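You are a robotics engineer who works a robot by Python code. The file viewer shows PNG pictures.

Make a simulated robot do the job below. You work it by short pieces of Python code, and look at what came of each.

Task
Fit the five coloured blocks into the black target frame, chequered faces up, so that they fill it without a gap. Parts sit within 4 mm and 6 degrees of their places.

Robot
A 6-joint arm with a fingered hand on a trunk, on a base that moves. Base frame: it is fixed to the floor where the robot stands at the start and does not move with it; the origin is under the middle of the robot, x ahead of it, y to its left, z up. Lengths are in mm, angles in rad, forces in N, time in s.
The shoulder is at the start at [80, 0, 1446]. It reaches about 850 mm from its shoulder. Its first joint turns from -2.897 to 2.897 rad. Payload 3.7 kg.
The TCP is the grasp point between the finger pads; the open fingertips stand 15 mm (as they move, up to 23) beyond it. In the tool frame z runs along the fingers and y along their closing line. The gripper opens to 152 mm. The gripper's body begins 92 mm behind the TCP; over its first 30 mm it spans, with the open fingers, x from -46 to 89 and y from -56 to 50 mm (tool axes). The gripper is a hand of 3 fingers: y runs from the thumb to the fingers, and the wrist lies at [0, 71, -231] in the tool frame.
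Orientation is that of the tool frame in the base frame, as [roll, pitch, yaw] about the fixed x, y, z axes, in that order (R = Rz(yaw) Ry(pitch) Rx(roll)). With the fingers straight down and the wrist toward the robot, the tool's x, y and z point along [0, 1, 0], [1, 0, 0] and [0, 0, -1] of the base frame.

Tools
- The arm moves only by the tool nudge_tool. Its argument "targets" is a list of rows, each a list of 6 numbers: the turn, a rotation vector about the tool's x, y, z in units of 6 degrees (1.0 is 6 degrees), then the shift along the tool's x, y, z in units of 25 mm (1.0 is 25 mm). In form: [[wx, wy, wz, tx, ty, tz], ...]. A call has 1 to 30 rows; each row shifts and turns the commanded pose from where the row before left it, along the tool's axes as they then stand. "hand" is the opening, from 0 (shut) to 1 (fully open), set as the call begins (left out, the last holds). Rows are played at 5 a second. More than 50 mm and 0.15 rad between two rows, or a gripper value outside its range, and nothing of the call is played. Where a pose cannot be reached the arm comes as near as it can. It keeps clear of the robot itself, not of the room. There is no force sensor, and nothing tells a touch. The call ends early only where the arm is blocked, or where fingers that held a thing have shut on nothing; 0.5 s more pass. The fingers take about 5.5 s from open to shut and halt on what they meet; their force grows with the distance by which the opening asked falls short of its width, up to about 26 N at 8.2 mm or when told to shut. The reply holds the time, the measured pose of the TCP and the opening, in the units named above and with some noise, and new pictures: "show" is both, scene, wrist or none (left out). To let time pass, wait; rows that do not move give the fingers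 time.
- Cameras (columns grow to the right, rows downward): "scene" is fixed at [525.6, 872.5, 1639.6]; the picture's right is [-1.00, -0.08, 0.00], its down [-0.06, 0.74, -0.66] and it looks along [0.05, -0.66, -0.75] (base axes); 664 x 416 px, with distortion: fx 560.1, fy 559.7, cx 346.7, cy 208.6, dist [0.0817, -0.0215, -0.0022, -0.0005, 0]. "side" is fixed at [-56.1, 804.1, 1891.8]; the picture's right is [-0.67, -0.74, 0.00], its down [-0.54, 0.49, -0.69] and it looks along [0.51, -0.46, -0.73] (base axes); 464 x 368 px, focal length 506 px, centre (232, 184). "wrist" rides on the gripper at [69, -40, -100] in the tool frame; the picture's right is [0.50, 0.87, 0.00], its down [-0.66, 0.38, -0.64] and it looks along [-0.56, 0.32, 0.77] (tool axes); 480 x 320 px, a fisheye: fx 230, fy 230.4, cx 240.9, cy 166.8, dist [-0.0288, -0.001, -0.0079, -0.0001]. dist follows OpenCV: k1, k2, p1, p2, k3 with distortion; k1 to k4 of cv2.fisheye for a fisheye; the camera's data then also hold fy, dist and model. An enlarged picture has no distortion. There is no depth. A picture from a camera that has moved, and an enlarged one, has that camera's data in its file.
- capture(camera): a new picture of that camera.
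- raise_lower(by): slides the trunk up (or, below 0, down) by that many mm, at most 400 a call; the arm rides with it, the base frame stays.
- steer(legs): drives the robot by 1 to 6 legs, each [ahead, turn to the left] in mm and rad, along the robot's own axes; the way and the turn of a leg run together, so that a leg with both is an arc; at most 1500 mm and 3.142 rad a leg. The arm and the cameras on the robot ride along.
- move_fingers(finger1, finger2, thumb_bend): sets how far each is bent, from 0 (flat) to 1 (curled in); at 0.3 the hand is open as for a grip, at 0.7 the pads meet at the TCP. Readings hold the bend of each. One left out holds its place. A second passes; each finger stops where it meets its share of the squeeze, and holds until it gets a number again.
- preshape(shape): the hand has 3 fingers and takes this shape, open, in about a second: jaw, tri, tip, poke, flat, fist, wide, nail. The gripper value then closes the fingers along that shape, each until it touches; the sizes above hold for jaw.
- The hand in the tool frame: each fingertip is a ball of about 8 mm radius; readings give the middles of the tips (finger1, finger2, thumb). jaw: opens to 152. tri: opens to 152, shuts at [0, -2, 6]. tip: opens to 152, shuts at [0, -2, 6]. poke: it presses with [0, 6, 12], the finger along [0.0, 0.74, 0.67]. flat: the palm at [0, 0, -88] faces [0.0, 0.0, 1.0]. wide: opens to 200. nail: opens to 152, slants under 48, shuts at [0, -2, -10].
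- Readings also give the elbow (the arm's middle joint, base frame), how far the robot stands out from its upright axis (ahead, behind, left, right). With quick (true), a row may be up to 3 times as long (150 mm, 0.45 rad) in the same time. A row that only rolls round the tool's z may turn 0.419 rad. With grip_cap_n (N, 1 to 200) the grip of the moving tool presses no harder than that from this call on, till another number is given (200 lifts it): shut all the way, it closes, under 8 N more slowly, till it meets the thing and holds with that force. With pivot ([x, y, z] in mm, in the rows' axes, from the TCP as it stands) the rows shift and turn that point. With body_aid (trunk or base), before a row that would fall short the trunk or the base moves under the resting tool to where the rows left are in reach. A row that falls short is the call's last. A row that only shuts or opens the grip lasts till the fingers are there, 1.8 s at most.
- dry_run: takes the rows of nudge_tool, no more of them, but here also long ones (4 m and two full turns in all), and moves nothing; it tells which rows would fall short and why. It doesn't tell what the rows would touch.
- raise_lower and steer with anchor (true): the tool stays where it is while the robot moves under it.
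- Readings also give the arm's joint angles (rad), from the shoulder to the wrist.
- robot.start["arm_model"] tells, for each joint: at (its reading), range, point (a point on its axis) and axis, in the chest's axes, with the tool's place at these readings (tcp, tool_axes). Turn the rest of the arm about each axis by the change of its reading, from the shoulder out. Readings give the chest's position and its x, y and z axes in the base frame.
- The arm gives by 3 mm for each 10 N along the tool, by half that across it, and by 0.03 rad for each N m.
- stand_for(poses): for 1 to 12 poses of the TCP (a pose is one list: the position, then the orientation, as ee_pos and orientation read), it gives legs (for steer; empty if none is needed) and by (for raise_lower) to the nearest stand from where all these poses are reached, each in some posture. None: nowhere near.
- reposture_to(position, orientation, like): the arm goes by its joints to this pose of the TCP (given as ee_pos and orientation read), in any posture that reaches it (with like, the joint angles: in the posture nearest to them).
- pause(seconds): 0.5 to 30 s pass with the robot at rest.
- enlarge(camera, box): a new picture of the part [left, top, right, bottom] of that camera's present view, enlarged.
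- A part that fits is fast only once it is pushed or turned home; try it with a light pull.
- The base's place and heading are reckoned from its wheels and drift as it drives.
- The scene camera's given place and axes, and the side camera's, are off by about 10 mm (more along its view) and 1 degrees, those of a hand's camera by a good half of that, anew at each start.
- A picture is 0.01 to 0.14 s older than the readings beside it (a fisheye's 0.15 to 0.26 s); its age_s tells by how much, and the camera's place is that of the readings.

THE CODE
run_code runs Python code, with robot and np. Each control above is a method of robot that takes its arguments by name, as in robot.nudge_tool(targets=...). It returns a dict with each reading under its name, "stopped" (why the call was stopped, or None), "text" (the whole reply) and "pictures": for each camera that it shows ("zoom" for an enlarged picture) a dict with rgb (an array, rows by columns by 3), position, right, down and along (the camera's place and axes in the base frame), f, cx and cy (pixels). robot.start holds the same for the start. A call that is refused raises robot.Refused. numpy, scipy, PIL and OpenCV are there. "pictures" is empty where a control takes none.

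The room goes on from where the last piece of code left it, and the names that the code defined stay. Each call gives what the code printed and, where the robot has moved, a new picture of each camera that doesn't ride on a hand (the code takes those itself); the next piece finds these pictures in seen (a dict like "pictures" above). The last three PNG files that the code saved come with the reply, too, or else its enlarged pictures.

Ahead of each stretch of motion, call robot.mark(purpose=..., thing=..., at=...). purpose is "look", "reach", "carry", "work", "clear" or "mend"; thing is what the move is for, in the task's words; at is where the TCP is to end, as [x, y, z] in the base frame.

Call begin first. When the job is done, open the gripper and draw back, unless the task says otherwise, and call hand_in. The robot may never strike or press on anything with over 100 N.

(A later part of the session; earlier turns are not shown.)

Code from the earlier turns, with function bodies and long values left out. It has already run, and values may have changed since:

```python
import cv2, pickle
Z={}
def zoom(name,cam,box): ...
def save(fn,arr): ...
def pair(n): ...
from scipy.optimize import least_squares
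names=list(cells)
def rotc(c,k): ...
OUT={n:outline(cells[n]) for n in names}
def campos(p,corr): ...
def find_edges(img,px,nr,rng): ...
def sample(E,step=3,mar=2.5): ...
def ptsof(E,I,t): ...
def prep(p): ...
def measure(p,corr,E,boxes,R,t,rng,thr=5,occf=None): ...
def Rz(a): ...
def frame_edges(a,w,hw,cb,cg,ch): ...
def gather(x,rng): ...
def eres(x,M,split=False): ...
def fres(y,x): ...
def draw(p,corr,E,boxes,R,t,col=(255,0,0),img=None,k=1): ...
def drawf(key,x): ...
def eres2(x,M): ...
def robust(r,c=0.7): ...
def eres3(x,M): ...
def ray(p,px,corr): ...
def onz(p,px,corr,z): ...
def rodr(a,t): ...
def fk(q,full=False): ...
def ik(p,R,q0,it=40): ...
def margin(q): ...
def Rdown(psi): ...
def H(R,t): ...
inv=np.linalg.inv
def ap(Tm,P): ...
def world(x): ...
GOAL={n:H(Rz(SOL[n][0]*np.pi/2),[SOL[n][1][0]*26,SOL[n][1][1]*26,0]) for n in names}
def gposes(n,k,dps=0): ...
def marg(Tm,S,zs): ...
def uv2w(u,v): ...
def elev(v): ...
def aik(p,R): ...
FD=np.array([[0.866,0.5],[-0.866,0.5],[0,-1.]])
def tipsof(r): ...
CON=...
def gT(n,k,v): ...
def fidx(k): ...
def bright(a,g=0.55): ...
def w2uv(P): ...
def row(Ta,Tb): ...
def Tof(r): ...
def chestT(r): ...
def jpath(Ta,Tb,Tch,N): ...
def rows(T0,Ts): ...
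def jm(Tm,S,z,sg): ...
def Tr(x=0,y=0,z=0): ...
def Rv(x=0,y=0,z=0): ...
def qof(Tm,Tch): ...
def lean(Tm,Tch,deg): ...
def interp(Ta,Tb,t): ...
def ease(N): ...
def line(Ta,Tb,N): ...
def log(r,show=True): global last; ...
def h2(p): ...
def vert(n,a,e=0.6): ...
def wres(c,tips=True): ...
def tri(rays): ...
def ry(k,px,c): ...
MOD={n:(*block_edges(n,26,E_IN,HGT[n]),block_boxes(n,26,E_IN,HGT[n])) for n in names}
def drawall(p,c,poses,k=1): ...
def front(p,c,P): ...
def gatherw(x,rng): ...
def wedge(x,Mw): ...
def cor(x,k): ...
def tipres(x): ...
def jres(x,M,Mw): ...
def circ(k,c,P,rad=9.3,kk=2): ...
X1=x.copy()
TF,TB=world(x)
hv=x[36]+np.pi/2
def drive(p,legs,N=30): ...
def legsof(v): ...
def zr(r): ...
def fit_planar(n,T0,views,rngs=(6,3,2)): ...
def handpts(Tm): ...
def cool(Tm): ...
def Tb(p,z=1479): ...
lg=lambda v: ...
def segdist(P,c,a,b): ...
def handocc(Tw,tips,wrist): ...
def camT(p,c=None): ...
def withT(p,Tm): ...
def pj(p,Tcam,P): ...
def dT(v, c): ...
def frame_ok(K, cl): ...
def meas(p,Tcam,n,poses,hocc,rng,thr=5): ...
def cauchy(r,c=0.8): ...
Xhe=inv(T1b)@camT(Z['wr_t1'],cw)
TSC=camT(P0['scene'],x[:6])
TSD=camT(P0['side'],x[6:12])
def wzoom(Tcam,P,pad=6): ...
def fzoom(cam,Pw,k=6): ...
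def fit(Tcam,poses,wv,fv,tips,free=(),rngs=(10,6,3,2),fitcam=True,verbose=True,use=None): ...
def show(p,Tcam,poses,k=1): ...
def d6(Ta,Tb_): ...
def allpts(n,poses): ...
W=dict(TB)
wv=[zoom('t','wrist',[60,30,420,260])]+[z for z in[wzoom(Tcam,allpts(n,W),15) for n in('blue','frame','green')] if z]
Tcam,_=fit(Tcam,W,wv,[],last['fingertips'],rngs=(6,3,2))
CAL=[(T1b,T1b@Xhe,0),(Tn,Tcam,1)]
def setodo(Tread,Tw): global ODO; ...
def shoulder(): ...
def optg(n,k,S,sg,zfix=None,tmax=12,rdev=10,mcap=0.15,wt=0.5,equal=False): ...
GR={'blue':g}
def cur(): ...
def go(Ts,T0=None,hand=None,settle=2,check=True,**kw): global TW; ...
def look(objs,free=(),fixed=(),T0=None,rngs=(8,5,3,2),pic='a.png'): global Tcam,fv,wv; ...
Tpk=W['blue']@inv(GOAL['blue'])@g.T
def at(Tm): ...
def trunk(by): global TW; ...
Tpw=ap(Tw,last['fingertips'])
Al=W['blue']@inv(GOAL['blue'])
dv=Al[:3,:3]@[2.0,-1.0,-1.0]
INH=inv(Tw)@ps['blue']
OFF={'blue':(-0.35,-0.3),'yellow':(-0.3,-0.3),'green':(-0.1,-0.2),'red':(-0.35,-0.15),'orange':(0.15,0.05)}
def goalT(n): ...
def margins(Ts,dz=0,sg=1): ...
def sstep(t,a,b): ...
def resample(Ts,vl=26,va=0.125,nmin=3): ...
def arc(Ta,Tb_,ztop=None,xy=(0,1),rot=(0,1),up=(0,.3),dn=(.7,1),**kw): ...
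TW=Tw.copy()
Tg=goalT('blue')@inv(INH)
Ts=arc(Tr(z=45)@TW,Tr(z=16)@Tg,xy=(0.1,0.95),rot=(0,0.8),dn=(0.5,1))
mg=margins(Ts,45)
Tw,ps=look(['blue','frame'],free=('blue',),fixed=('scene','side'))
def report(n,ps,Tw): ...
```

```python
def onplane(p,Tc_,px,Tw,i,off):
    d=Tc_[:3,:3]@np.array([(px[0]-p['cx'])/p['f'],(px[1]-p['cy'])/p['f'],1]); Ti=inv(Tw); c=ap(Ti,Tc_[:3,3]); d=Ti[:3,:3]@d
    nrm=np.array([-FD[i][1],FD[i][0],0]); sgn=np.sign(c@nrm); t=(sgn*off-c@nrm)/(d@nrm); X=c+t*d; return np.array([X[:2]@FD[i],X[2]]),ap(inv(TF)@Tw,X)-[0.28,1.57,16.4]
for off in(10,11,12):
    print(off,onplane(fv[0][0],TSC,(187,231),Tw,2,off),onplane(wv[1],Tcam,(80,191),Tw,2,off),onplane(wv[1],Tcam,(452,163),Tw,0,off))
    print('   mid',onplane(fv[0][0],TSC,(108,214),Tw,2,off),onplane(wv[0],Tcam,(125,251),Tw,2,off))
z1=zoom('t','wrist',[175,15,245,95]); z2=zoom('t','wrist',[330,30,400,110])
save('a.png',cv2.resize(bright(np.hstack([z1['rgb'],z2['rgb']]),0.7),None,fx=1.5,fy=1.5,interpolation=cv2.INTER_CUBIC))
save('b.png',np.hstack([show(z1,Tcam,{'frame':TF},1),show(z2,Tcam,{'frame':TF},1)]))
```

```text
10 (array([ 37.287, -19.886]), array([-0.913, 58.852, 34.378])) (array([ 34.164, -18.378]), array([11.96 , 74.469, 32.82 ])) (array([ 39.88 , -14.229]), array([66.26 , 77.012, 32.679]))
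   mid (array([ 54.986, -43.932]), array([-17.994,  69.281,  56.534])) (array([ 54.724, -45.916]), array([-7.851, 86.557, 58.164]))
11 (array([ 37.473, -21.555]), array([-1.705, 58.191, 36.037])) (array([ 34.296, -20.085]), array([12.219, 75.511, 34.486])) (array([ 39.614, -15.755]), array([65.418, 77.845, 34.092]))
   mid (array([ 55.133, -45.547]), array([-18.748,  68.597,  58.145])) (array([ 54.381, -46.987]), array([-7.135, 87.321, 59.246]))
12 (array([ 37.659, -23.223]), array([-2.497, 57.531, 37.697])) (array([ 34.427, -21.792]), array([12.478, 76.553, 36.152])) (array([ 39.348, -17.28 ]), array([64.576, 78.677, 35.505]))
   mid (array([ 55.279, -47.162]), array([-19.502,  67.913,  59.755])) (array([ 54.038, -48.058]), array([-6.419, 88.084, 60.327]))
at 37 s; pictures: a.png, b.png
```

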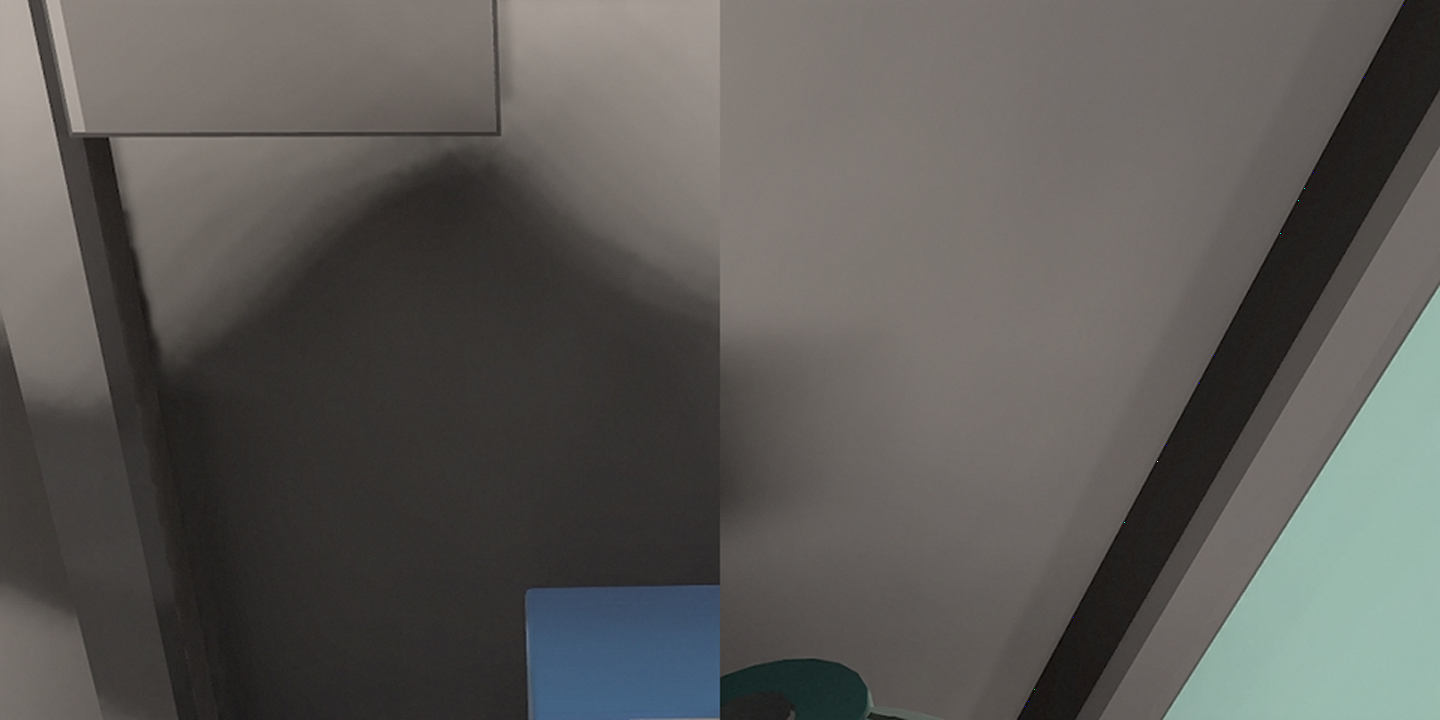

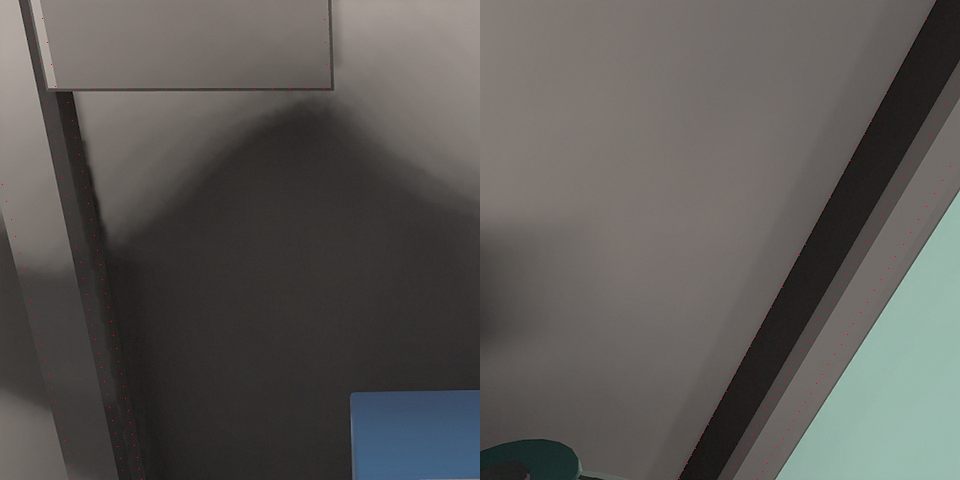

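```python
def lower(n,ps,Tw,zend=0.0,vl=6,ncorr=1):
    global TW,INH
    INH=inv(Tw)@ps[n]; TW=Tw.copy(); Tg=goalT(n)@inv(INH); h=TW[2,3]-Tg[2,3]
    T1_=Tr(z=max(h-2,zend))@Tg; N=max(2,int(np.ceil((h-2-zend)/vl*1.25)))
    go(line(TW,T1_,ncorr)+line(T1_,Tr(z=zend)@Tg,N))
    W[n]=Tr(z=zend)@goalT(n)
setodo(Tof(last),Tw)
lower('blue',ps,Tw,0.2,vl=4)
Tw,ps=look(['blue','frame'],free=('blue',),fixed=('scene','side'),T0=TW); report('blue',ps,Tw); CAL.append((Tof(last),Tcam,1))
```

```text
t 39.3 stopped None read-cmd [-0.454 -0.656  0.601 -0.267  0.261  0.314] grip 35.2 q [0.834, -0.195, 0.0, 1.834, 0.553, -1.41, 1.986] trunk 1468.5
  fit: ['wb120:0.20', 'wf83:0.22', 'wb119:0.25', 'wf19:0.31', 'wy35:0.23', 'wr70:0.16', 'wb124:0.23', 'wf85:0.17', 'fb70:0.28', 'fb65:0.71']
  seen-read [ 0.438 -0.073  0.206  0.179 -0.207 -0.572]
blue err mean [0.566 0.14  0.942] min [ 0.361 -0.067  0.731] max [0.747 0.32  1.121] rot [ 0.066  0.269 -0.288]
  in-hand change [-0.195  0.055 -0.21   0.358 -0.127  0.007]
at 39 s; pictures: scene, side, a.png, b.png
```

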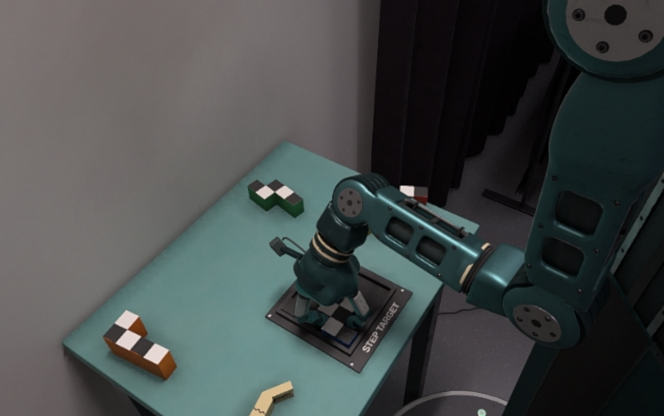

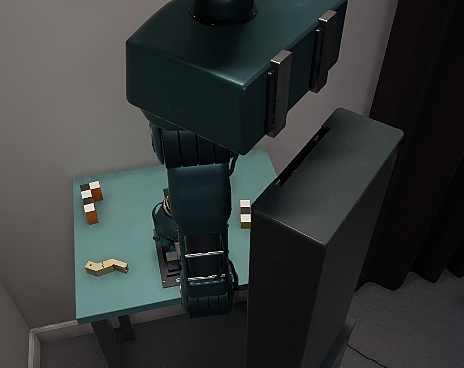

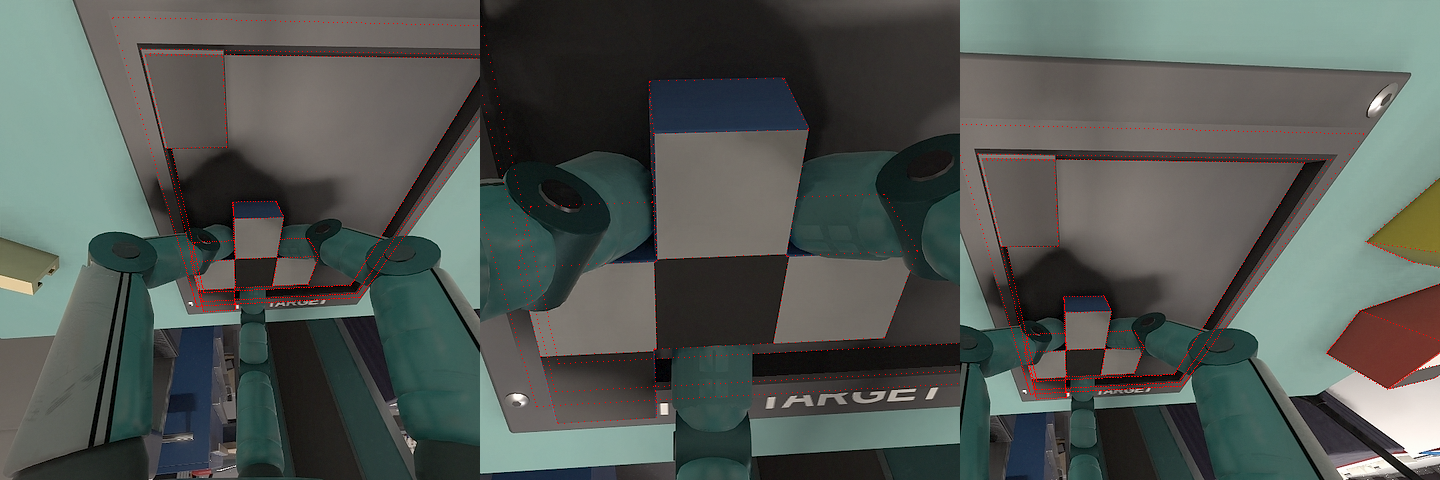

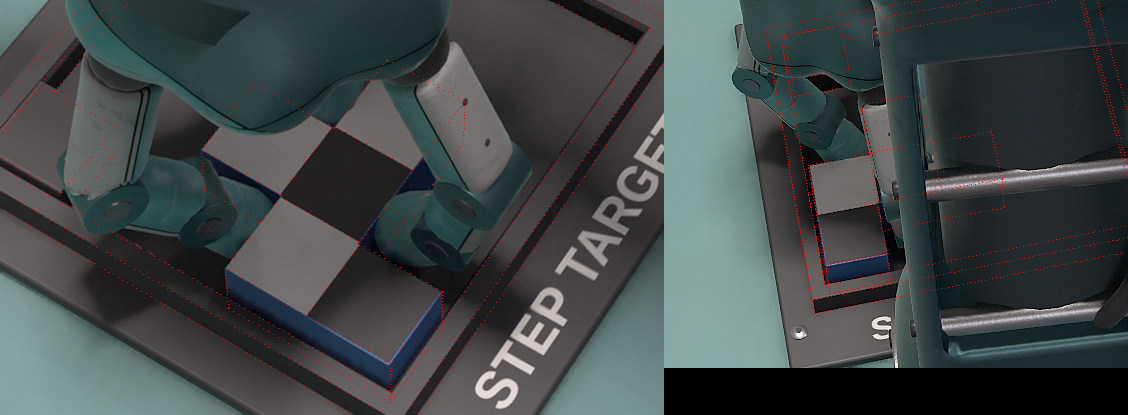

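```python
INH=inv(Tw)@ps['blue']; TW=Tw.copy(); Tg=Tr(z=0.1)@goalT('blue')@inv(INH)
go([Tg],settle=0)
robot.mark(purpose='clear',thing='blue block',at=at(Tr(z=40)@Tg))
go([TW],hand=48/152,settle=3)
W['blue']=goalT('blue')
Tw,ps=look(['blue','frame'],free=('blue',),fixed=('scene','side'),T0=TW); report('blue',ps,Tw); print(ap(inv(TF)@Tw,last['fingertips']))
```

```text
t 40.0 stopped None read-cmd [0.027 0.323 0.634 0.027 0.022 0.284] grip 35.3 q [0.831, -0.195, 0.0, 1.834, 0.553, -1.407, 1.988] trunk 1468.5
t 41.8 stopped None read-cmd [-0.173  0.322  0.434  0.057 -0.027  0.283] grip 49.7 q [0.833, -0.195, 0.0, 1.833, 0.555, -1.407, 1.986] trunk 1468.5
  fit: ['wb162:0.24', 'wf85:0.27', 'wb156:0.26', 'wf20:0.24', 'wy33:0.31', 'wr60:0.14', 'wb164:0.25', 'wf90:0.21', 'fb75:0.27', 'fb61:0.85']
  seen-read [-0.19  -0.235 -0.021  0.171 -0.285 -0.548]
blue err mean [ 0.002 -0.335  1.008] min [-0.149 -0.486  0.782] max [ 0.135 -0.203  1.198] rot [ 0.135  0.267 -0.211]
  in-hand change [-0.066  0.086 -0.423 -0.088  0.019 -0.05 ]
[[66.746 63.137 13.771]
 [38.274 14.802 14.652]
 [ 9.71  64.248  9.285]]
at 42 s; pictures: scene, side, a.png, b.png
```

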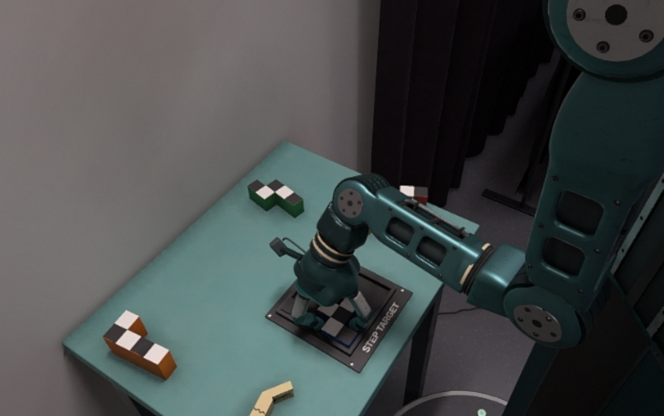

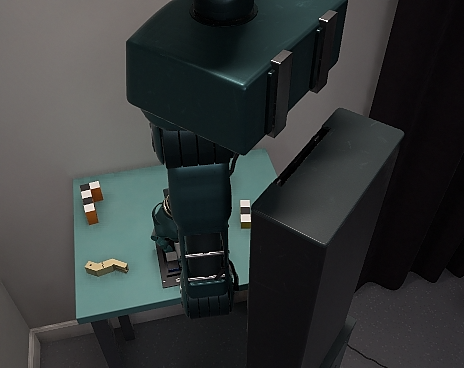

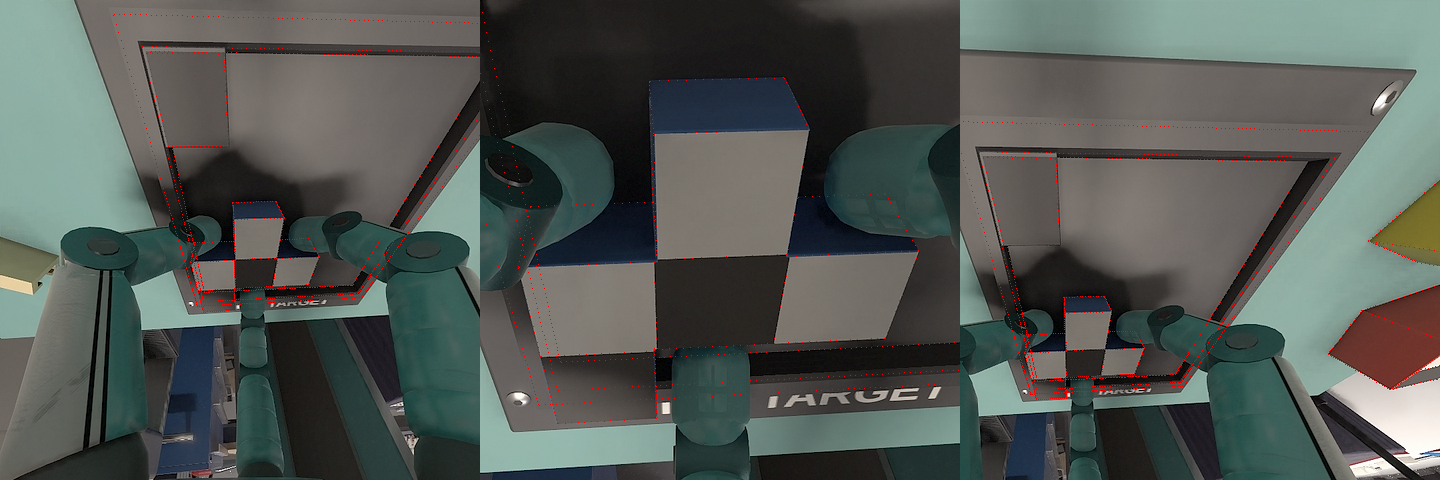

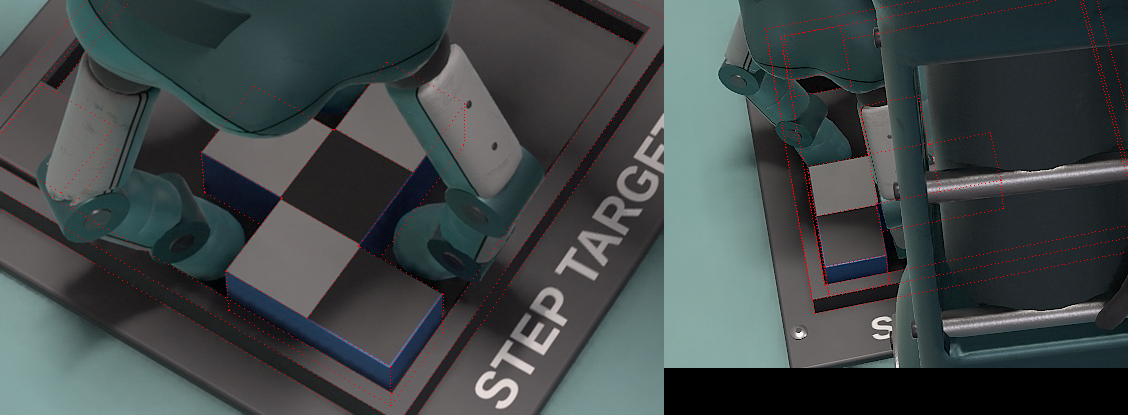

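```python
W['blue']=ps['blue']; Twb=Tw.copy(); Tcb=Tcam.copy(); tipsb=last['fingertips']
wz=[zoom('t','wrist',b) for b in([160,10,260,110],[230,5,330,60],[320,10,420,125],[250,150,350,220],[160,150,260,220],[205,110,310,200])]
def frame_edges2(a,w,hp,hw,cx,cz,cb=39.5,cg=64.5,ch=12):
    E=[];K=[]; sq=[(-1,-1),(1,-1),(1,1),(-1,1)]
    for k in range(4):
        p,q=np.array(sq[k]),np.array(sq[(k+1)%4])
        for d,z,nm in((a,0,'i%db'),(a,hw-cz,'i%dm'),(a+cx,hw,'i%dt'),(a+w,hw,'o%dt'),(a+w,hp,'o%db')):
            E.append([[*(p*d),z],[*(q*d),z]]);K.append(nm%k)
    cc=[(-cg,cb),(-cb,cb),(-cb,cg),(-cg,cg)]
    for k in range(2): E.append([[*cc[k],0],[*cc[k+1],0]]);K.append('c%db'%k)
    bx=[[[-cg,cb,0],[-cb,cg,ch]]]
    for aa,h in((a,hw-cz),(a+cx,hw)): bx+=[[[-a-w,-a-w,hp],[a+w,-aa,h]],[[-a-w,aa,hp],[a+w,a+w,h]],[[-a-w,-a-w,hp],[-aa,a+w,h]],[[aa,-a-w,hp],[a+w,a+w,h]]]
    return np.array(E,float)+[65,65,0],K,np.array(bx,float)+[65,65,0]
def frame_ok(K,cl):
    h=cl[2]; din={0:cl[1],1:130-cl[0],2:130-cl[1],3:cl[0]}; o=[]
    for k in K:
        s_=din[int(k[1])]/h
        if k[0]=='c': o.append((104-cl[1] if k[1]=='0' else cl[0]-26)/h>0.15)
        elif k[0]=='o': o.append(s_<-0.15)
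        elif k[2] in 'bm': o.append(s_>0.2)
        else: o.append(s_>0.0)
    return np.array(o,bool)
y=np.array([0,0,0,0.5,66,6,-0.5,9.4,1.5,1.5]+[0]*6+[0]*4,float); TF0=TF.copy()
Bl=inv(TF)@W['blue']; Bl0=H(Rz(np.arctan2(Bl[1,0],Bl[0,0])),[Bl[0,3],Bl[1,3],1.0])
def unp(y): return TF0@Tr(65,65)@H(Rz(y[2]/60),[y[0],y[1],y[3]])@Tr(-65,-65),frame_edges2(*y[4:10]),dT(y[10:16],Twb[:3,3])@Tcb,TF0@Bl0@H(Rz(y[18]/60),[y[16],y[17],y[19]])
noocc=lambda P,c:np.zeros(len(P),bool)
for rng in(3,2.5,2,1.5):
    Tf_,MOD['frame'],Tc_,Tb_=unp(y); Ms=[]; pp={'frame':Tf_,'blue':Tb_,'yellow':W['yellow'],'red':W['red']}
    for cam,Tk in(('sc',TSC),('sd',TSD)):
        for i in range(1,5):
            m=meas(Z[f'{cam}_f{i}'],Tk,'frame',{'frame':Tf_},noocc,min(rng,2)); m['Tf']=Tk; m['nm']=cam; Ms.append(m)
    m=meas(fv[0][0],TSC,'blue',pp,handocc(Twb,tipsb,False),rng); m['Tf']=TSC; m['nm']='sc'; Ms.append(m)
    for p in wz+wv:
        for n in pp:
            m=meas(p,Tc_,n,pp,handocc(Twb,tipsb,True),rng*1.3)
            if m: m['Tf']=None; m['nm']='wr'; Ms.append(m)
    def rr(y):
        Tf_,md,Tc_,Tb_=unp(y); P_=dict(pp,frame=Tf_,blue=Tb_)
        return [((pj(m['p'],Tc_ if m['Tf'] is None else m['Tf'],ap(P_[m['obj']],ptsof(md[0],m['I'],m['t']) if m['obj']=='frame' else m['P']))-m['q'])*m['n']).sum(1) for m in Ms]
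    y0=y.copy(); y=least_squares(lambda y:np.r_[cauchy(np.concatenate(rr(y))),(y-y0)*0.3],y).x; print(y)
R_=rr(y); acc={}
for m,r in zip(Ms,R_):
    for k in set(m['K']): acc.setdefault((m['nm'],m['obj'][0],str(k)),[]).extend(r[m['K']==k])
print({k:(len(v),round(float(np.median(v)),2)) for k,v in sorted(acc.items())})
Tf_,md,Tc_,Tb_=unp(y)
save('a.png',np.vstack([np.hstack([show(p,Tc_,{'frame':Tf_,'blue':Tb_}) for p in wz[i:i+3]]) for i in(0,3)]))
```

```text
[ 0.423  0.423 -0.002 -0.199 65.488  6.635  0.26  10.033  1.124  1.874 -0.169  0.267 -0.092 -0.131 -0.523 -1.342 -0.24   0.606 -0.006 -1.096]
[ 0.456  0.451  0.002 -0.181 65.442  6.711  0.24  10.014  1.137  1.853 -0.191  0.247 -0.084 -0.128 -0.499 -1.358 -0.231  0.587 -0.007 -1.118]
[ 0.456  0.452  0.001 -0.169 65.432  6.719  0.225  9.998  1.153  1.838 -0.203  0.229 -0.082 -0.104 -0.45  -1.331 -0.224  0.534 -0.009 -1.101]
[ 0.453  0.448  0.001 -0.159 65.431  6.717  0.216  9.989  1.158  1.833 -0.203  0.229 -0.081 -0.1   -0.44  -1.321 -0.223  0.513 -0.001 -1.084]
{('sc', 'b', 'chk'): (20, 0.58), ('sc', 'b', 'top'): (48, 0.07), ('sc', 'b', 'ver'): (8, 0.76), ('sc', 'f', 'c0b'): (13, 0.02), ('sc', 'f', 'i1b'): (85, -0.12), ('sc', 'f', 'i1m'): (80, 0.05), ('sc', 'f', 'i1t'): (79, 0.01), ('sc', 'f', 'i2b'): (58, -0.01), ('sc', 'f', 'i2m'): (56, 0.11), ('sc', 'f', 'i2t'): (70, 0.04), ('sc', 'f', 'o0b'): (70, 0.04), ('sc', 'f', 'o0t'): (73, 0.05), ('sc', 'f', 'o3b'): (73, 0.01), ('sc', 'f', 'o3t'): (76, -0.02), ('sd', 'f', 'c0b'): (28, 0.04), ('sd', 'f', 'i1t'): (134, 0.09), ('sd', 'f', 'i2b'): (71, -0.01), ('sd', 'f', 'i2m'): (70, 0.02), ('sd', 'f', 'i2t'): (83, 0.03), ('sd', 'f', 'o0b'): (124, -0.04), ('sd', 'f', 'o0t'): (144, 0.03), ('wr', 'b', 'bot'): (64, -0.43), ('wr', 'b', 'chk'): (158, -0.08), ('wr', 'b', 'top'): (402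, 0.12), ('wr', 'b', 'ver'): (77, 0.19), ('wr', 'f', 'i0b'): (83, 0.16), ('wr', 'f', 'i0m'): (95, 0.01), ('wr', 'f', 'i0t'): (98, 0.15), ('wr', 'f', 'i1b'): (61, 0.16), ('wr', 'f', 'i1m'): (47, 0.19), ('wr', 'f', 'i1t'): (39, 0.21), ('wr', 'f', 'i2t'): (81, -0.17), ('wr', 'f', 'i3b'): (13, 0.42), ('wr', 'f', 'i3m'): (19, -1.43), ('wr', 'f', 'i3t'): (32, 0.56), ('wr', 'r', 'bot'): (25, 0.12), ('wr', 'r', 'chk'): (2, -0.34), ('wr', 'r', 'top'): (20, -0.15), ('wr', 'r', 'ver'): (12, 0.28), ('wr', 'y', 'bot'): (23, -0.09), ('wr', 'y', 'ver'): (10, -0.47)}
at 42 s; pictures: a.png
```

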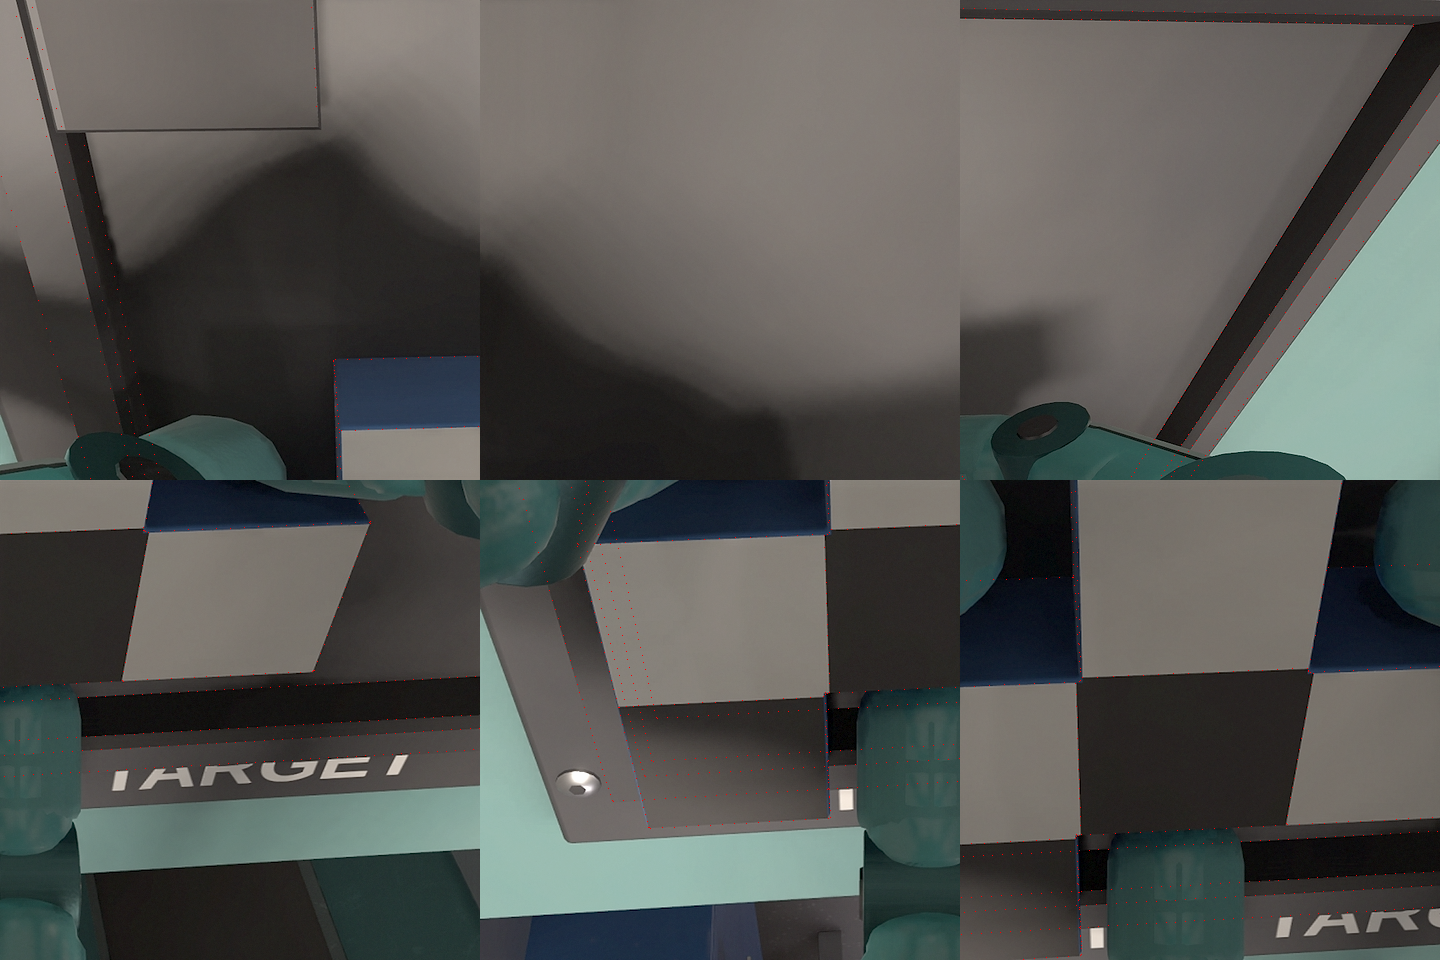

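```python
k_=26/X1[13]; cen=ap(Tf_,[65,65,0])
def resc(Tm): o=Tm.copy(); o[:3,3]=cen+(Tm[:3,3]-cen)*k_; return o
TF=Tf_.copy(); W={n:resc(W[n]) for n in names}; W['blue']=Tb_.copy(); W['frame']=TF; TSC=resc(TSC); TSD=resc(TSD); zt=W['green'][2,3]
MOD['frame']=frame_edges2(65.55,6.7,0.1,10,1.15,1.85)
Tc_,ps=fit(Tc_,W,wz+wv,fv[:1],tipsb,free=('blue',),rngs=(3,2,2)); W['blue']=ps['blue']
OFF={n:(0,0) for n in names}; Tw=Tc_@inv(Xhe); report('blue',ps,Tw); setodo(Tof(last),Tw); TW=Tw.copy()
base=ap(ODO@chestT(last),[0,0,0]); print('base',w2uv(base),np.degrees(last['robot x, y, heading'][2]-hv))
CON['yellow']=[(1,59.4,(87,92),(22.5,24)),(1,-7.4,(45,68),(22.5,24)),(1,-7.4,(94,99),(22.5,24))]
CON['green']=[(0,70.6,(62,66),(30,32)),(0,137.4,(20,45),(24,32)),(0,137.4,(70,73),(24,32))]
def optk(n,k,S,sg,**kw): return optg(n,k,S,sg,rdev=14,**kw)
for hd in(-25,-40):
    S=base[:2]+80*np.array([np.cos(hv+np.radians(hd)),np.sin(hv+np.radians(hd))]); print('heading',hd,w2uv(S))
    for n,k,sg in[('yellow',1,1),('green',0,1),('red',2,1),('orange',1,-1)]: optk(n,k,S,sg,zfix=1469,tmax=14)
```

```text
fit: ['wb23:0.66', 'wf18:0.25', 'wf42:0.17', 'wb43:0.51', 'wf60:0.17', 'wb71:0.24', 'wb79:0.40', 'wf29:0.38', 'wb161:0.26', 'wf176:0.18', 'wb160:0.32', 'wf57:0.13', 'wy33:0.13', 'wr60:0.13', 'wb165:0.30', 'wf195:0.23', 'fb73:0.56']
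blue err mean [-0.541 -0.749  0.352] min [-0.646 -0.855  0.174] max [-0.449 -0.657  0.517] rot [ 0.256  0.023 -0.147]
  in-hand change [-0.008 -0.013 -0.761 -0.03   0.092 -0.154]
base [[  46.163 -327.234]] 42.02124356725562
heading -25 [[  79.974 -254.73 ]]
yellow 1 m 0.11 tilt 1.3 skew -11.6 trunk 1469 r(f1,f2,th) [56.129 17.825 37.592] contact fingers [0, 2, 1] True
   [92.  59.4 24.  45.  -7.4 22.5 94.  -7.4 22.5]
   [1.011 0.305 1.642 0.328 0.967 0.292 1.739 0.327 0.183 1.655 1.914 0.204 0.107 1.59  2.135 0.203]
green 0 m 0.15 tilt 2.3 skew -4.1 trunk 1469 r(f1,f2,th) [18.163 23.242 56.776] contact fingers [2, 1, 0] True
   [ 70.6    62.     30.797 137.4    37.078  30.645 137.4    73.     32.   ]
   [0.626 1.613 0.15  1.075 0.574 1.569 0.221 1.054 0.285 1.485 1.836 0.284 0.186 1.4   2.11  0.289]
red 2 m 0.15 tilt 12.0 skew -7.9 trunk 1469 r(f1,f2,th) [33.339 28.515 20.448] contact fingers [1, 0, 2] True
   [ 38.     70.6    31.     72.    111.4    38.379  26.    111.4    28.62 ]
   [0.189 1.848 1.563 0.421 0.15  1.824 1.655 0.422 0.809 0.456 1.746 0.354 0.652 0.427 2.069 0.366]
orange 1 m 0.14 tilt 10.1 skew -3.7 trunk 1469 r(f1,f2,th) [31.417 17.343 21.291] contact fingers [0, 2, 1] True
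   [ 88.     96.6    46.5   109.079 137.4    47.     76.    137.4    41.608]
   [1.437 0.179 0.137 1.087 1.372 0.137 0.207 1.065 0.262 1.277 1.196 0.582 0.137 1.133 1.538 0.59 ]
heading -40 [[  97.587 -265.951]]
yellow 1 m 0.15 tilt 1.3 skew -11.3 trunk 1469 r(f1,f2,th) [55.921 18.155 37.332] contact fingers [0, 2, 1] True
   [91.301 59.4   24.    45.    -7.4   22.5   94.    -7.4   22.5  ]
   [1.027 0.225 1.6   0.349 0.982 0.214 1.696 0.348 0.226 1.591 1.85  0.24  0.15  1.526 2.068 0.239]
green 0 m 0.15 tilt 3.6 skew -4.6 trunk 1469 r(f1,f2,th) [18.948 25.085 56.23 ] contact fingers [2, 1, 0] True
   [ 70.6    62.     30.252 137.4    34.813  29.697 137.4    73.     32.   ]
   [0.679 1.587 0.15  1.074 0.628 1.543 0.221 1.053 0.363 1.43  1.823 0.288 0.263 1.347 2.098 0.293]
red 2 m 0.15 tilt 9.3 skew -7.8 trunk 1469 r(f1,f2,th) [33.04  28.624 20.279] contact fingers [1, 0, 2] True
   [ 38.     70.6    31.     72.    111.4    36.997  26.    111.4    29.455]
   [0.188 1.784 1.505 0.445 0.15  1.759 1.596 0.445 0.838 0.449 1.668 0.388 0.682 0.413 1.986 0.399]
orange 1 m 0.08 tilt 14.0 skew 1.9 trunk 1469 r(f1,f2,th) [32.603 17.853 15.506] contact fingers [0, 2, 1] True
   [ 88.     96.6    46.5   100.    137.4    47.     71.9   137.4    40.193]
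   [1.569 0.14  0.077 1.12  1.496 0.077 0.148 1.089 0.286 1.268 1.004 0.643 0.168 1.117 1.34  0.644]
at 42 s; pictures: none, as the robot has not moved
```

```python
def fingerpts(r):
    P=[];Rr=[];I=[]
    for i in range(3):
        f=FD[i]; t=np.r_[f*r[i],5.7]; a=np.interp(r[i],[8,24,56,84],[20,16,8,-2]); k2=np.r_[f*(r[i]+a),5.7-np.sqrt(26**2-a*a)]; k1=np.r_[f*np.interp(r[i],[8,24,56,84],[50,57,68,72]),-46]
        for u in np.linspace(0,1,8): P+=[t+(k2-t)*u,k2+(k1-k2)*u]; Rr+=[9+2*u,11+1.5*u]; I+=[i,i]
    return np.array(P),np.array(Rr),np.array(I)
def boxdist(P,bx): return np.min([np.linalg.norm(np.maximum(np.maximum(lo-P,P-hi),0),axis=1) for lo,hi in bx],0)
def clear(Tm,r,objs=None,poses=None):
    poses=W if poses is None else poses; P,Rr,I=fingerpts(r); o={}
    for n in (objs or poses):
        d=boxdist(ap(inv(poses[n])@Tm,P),MOD[n][2])-Rr
        if d.min()<20: o[n]=[round(float(d[I==i].min()),1) for i in range(3)]
    return o
HD=-33; S=base[:2]+80*np.array([np.cos(hv+np.radians(HD)),np.sin(hv+np.radians(HD))])
g=optk('yellow',1,S,1,zfix=1469,mcap=0.11); GR['yellow']=g
Tpk=W['yellow']@inv(GOAL['yellow'])@g.T
print(clear(Tpk,g.r+[7,9,14]),clear(Tpk,[63,63,63])); print(clear(TF@g.T,g.r),clear(TF@g.T,g.r+[5,7,10]))
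Thov=Tr(z=42)@Tpk; print(clear(Thov,[45,45,45]))
Ts=arc(TW,Thov,ztop=Thov[2,3]+8,xy=(0.2,1),rot=(0.2,1),up=(0,0.35)); print(len(Ts),margins(Ts).min(0))
for Tm in Ts: print(w2uv(Tm[:3,3]),round(Tm[2,3]-zt),clear(Tm,[32.5]*3))
```

```text
yellow 1 m 0.11 tilt 1.3 skew -8.9 trunk 1469 r(f1,f2,th) [55.002 19.879 34.596] contact fingers [0, 2, 1] True
   [87.    59.4   24.    46.253 -7.4   22.5   94.    -7.4   22.5  ]
   [1.004 0.328 1.607 0.346 0.96  0.314 1.703 0.345 0.186 1.643 1.866 0.231 0.11  1.577 2.084 0.231]
{'yellow': [5.9, 4.6, 4.0], 'red': [19.5, 74.6, 117.6]} {'yellow': [6.9, 33.5, 10.4], 'red': [19.0, 89.1, 131.2], 'frame': [126.3, 18.9, 75.7]}
{'blue': [4.9, 28.2, 12.1], 'frame': [37.3, 3.5, 3.5]} {'blue': [9.0, 34.7, 7.3], 'frame': [36.7, 4.2, 4.0]}
{}
12 [ 0.439  0.584  1.668 -0.197]
[[-27.244 -17.786]] 33 {'blue': [3.5, 3.0, 3.6], 'frame': [50.5, 12.6, 6.0]}
[[-27.244 -17.786]] 48 {'blue': [12.9, 13.7, 9.9], 'frame': [55.2, 25.0, 18.3]}
[[-25.083 -16.825]] 68 {}
[[-8.003 -9.231]] 78 {}
[[15.131  1.056]] 78 {}
[[39.259 11.784]] 78 {}
[[63.386 22.512]] 78 {}
[[86.521 32.799]] 78 {}
[[107.656  42.197]] 78 {}
[[125.708  50.224]] 76 {}
[[139.669  56.431]] 73 {}
[[148.631  60.416]] 70 {}
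at 42 s; pictures: none, as the robot has not moved
```

```python
robot.mark(purpose='reach',thing='yellow block',at=at(Tpk))
go(Ts,settle=0)
log(robot.steer(legs=[[0,float(np.radians(HD-42))]],anchor=True))
def bend(r): return 0.3+(84.3-np.asarray(r,float))/76.3*0.4
def fingers(r):
    b=bend(r); rr_=log(robot.move_fingers(finger1=float(b[0]),finger2=float(b[1]),thumb_bend=float(b[2])),False); t=np.array(rr_['fingertips'])
    print('t',rr_['time_s'],rr_['stopped'],'asked',np.array(r),'r',np.hypot(t[:,0],t[:,1]),'z',t[:,2],rr_['bend'])
if not last['stopped']:
    fingers(g.r+[7,9,12])
```

```text
t 44.6 stopped None read-cmd [ 1.934  0.78  -1.045  0.193  0.204  0.103] grip 48.3 q [1.283, 0.026, 0.0, 1.766, 0.429, -1.251, 2.416] trunk 1468.5
time_s: 55.8
ee_pos: [578.8, 214.8, 920.4]
orientation: [3.126, -0.026, -1.909]
grip_width: 48.3
shape: jaw
bend: [0.58, 0.57, 0.58]
fingertips: [[28.2, 16.3, 5.6], [-27.9, 16.4, 6.3], [-0.6, -32.2, 7.2]]
joint angles: [-0.339, -0.106, 0.0, 1.908, 0.239, -1.161, 2.726]
elbow: [319.4, 416.7, 1125.9]
trunk travel left (down, up): [-830.0, 10.0]
robot x, y, heading: [277.9, 487.4, -1.063]
stands out: [486.0, 268.0, 304.0, 304.0]
chest position: [281.1, 484.6, 1468.9]
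chest axes: [[0.4881, -0.8728, 0.0001], [0.8728, 0.4881, 0.0], [0.0, 0.0001, 1.0]]
t 56.7 None asked [62.002 28.879 46.596] r [62.367 28.556 47.9  ] z [5.3 6.3 5.1] [0.41, 0.59, 0.49]
at 57 s; pictures: scene, side
```

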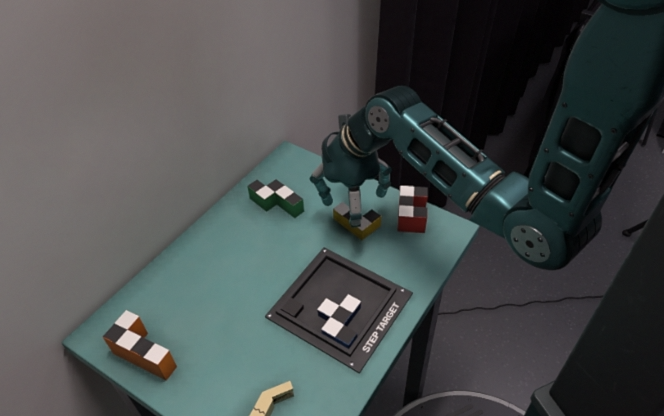

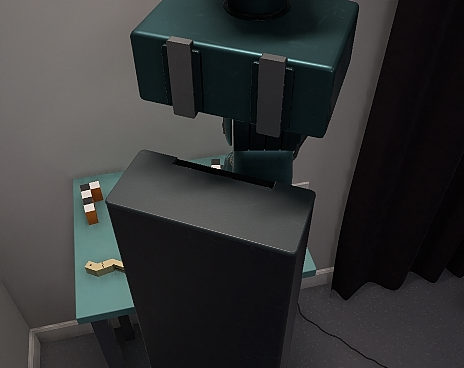

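```python
log(robot.pause(seconds=0.5),False)
def scfit(n,rngs=(4,2,2),pic=None,occ=True):
    p=fzoom('scene',allpts(n,W).mean(0)); Tm=W[n].copy(); zz=TF[2,3] if n in placed else zt
    Tm=H(Rz(np.arctan2(Tm[1,0],Tm[0,0])),[Tm[0,3],Tm[1,3],zz])
    for rng in rngs:
        m=meas(p,TSC,n,dict(W,**{n:Tm}),handocc(cur(),last['fingertips'],False) if occ else noocc,rng)
        if m is None: return W[n],None
        U=lambda v:Tm@H(Rz(v[2]/50),[v[0],v[1],0])
        so=least_squares(lambda v:cauchy(((pj(p,TSC,ap(U(v),m['P']))-m['q'])*m['n']).sum(1)),np.zeros(3)); Tm=U(so.x)
    if pic: save(pic,show(p,TSC,{n:Tm},2))
    return Tm,(len(so.fun),round(float(np.median(np.abs(so.fun))),2))
placed=['blue']
Tm,e=scfit('blue',pic='b.png'); print(e); report('blue',{'blue':Tm},Tw); W['blue']=Tm
Tw,ps=look(['yellow','red','frame']); CAL.append((Tof(last),Tcam,2)); print(d6(Tw,Thov))
```

```text
(168, 0.12)
blue err mean [-0.223 -0.74   0.   ] min [-0.507 -1.027  0.   ] max [ 0.028 -0.49   0.   ] rot [ 0.     0.    -0.399]
  in-hand change [ 0.395  0.262 -0.211 -0.173 -0.141  0.08 ]
  fit: ['wg89:0.09', 'wy160:0.20', 'wr71:0.17', 'wb152:0.18', 'wf143:0.32', 'wy166:0.46', 'wr9:0.36', 'wy93:0.23', 'wr88:0.13', 'wy19:0.27', 'wb148:0.30', 'wf153:0.50']
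  seen-read [-0.895 -3.029  0.338 -0.065 -0.127 -0.177]
[ 2.947 -0.056 -0.807 -0.192  0.376  0.322]
at 57 s; pictures: scene, side, b.png, a.png
```

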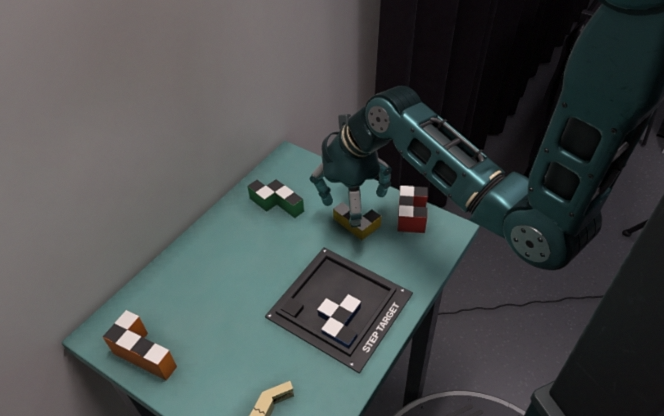

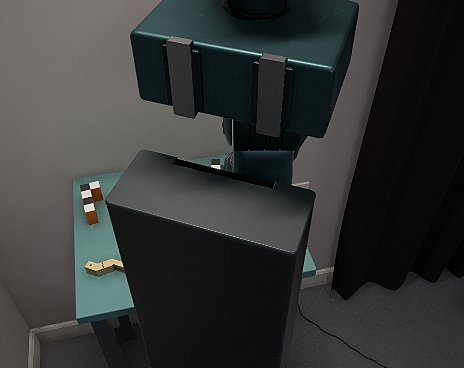

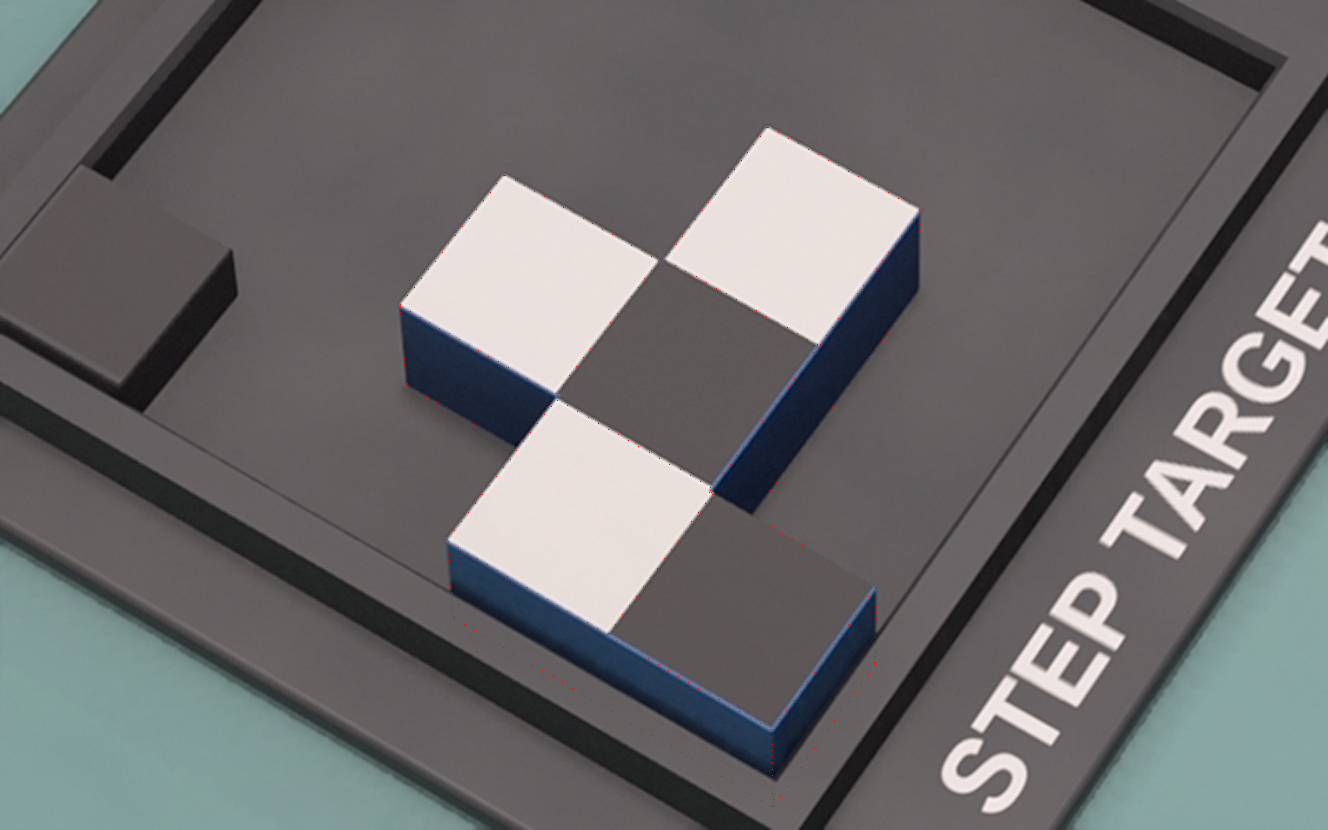

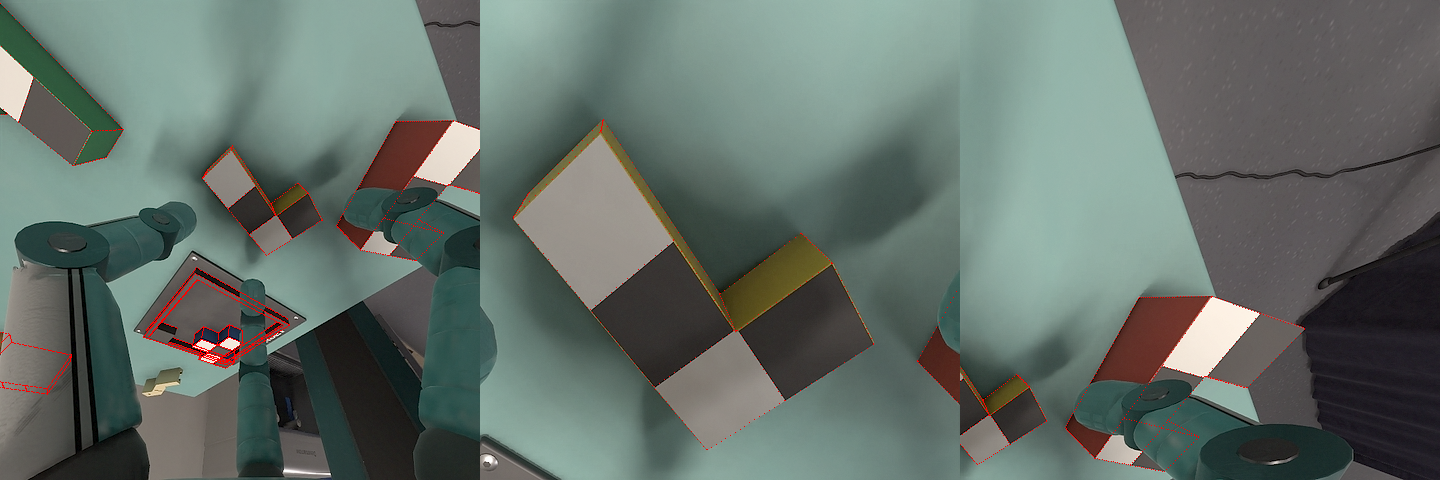

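```python
setodo(Tof(last),Tw); TW=Tw.copy()
go(arc(TW,Tpk,xy=(0,0.5),rot=(0,0.5),dn=(0,1),vl=11))
Tw,ps=look(['yellow','red'],T0=TW); CAL.append((Tof(last),Tcam,2)); print(d6(Tw,Tpk)); print(ap(GOAL['yellow']@inv(W['yellow'])@Tw,last['fingertips']))
print(ap(GOAL['yellow']@inv(W['yellow'])@Tw,tipsof(g.r)))
```

```text
t 58.7 stopped None read-cmd [-1.153 -0.028  0.293  0.041 -0.046 -0.183] grip 81.8 q [-0.328, -0.117, 0.0, 1.759, 0.269, -1.002, 2.679] trunk 1468.9
  fit: ['wg31:0.35', 'wy173:0.19', 'wr28:0.16', 'wb121:0.23', 'wf92:0.19', 'wy169:0.36', 'wr11:0.33', 'wf21:0.62', 'wy146:0.18', 'wr62:0.18', 'wf5:0.32']
  seen-read [ 1.126 -0.214 -0.301  0.02   0.035 -0.048]
[-0.028 -0.242 -0.008  0.06  -0.011 -0.231]
[[ 88.965  67.536  23.519]
 [100.199 -13.148  21.789]
 [ 33.604 -11.74   22.977]]
[[87.083 59.562 23.947]
 [93.815 -7.268 22.512]
 [46.068 -7.075 22.485]]
at 59 s; pictures: scene, side, a.png
```

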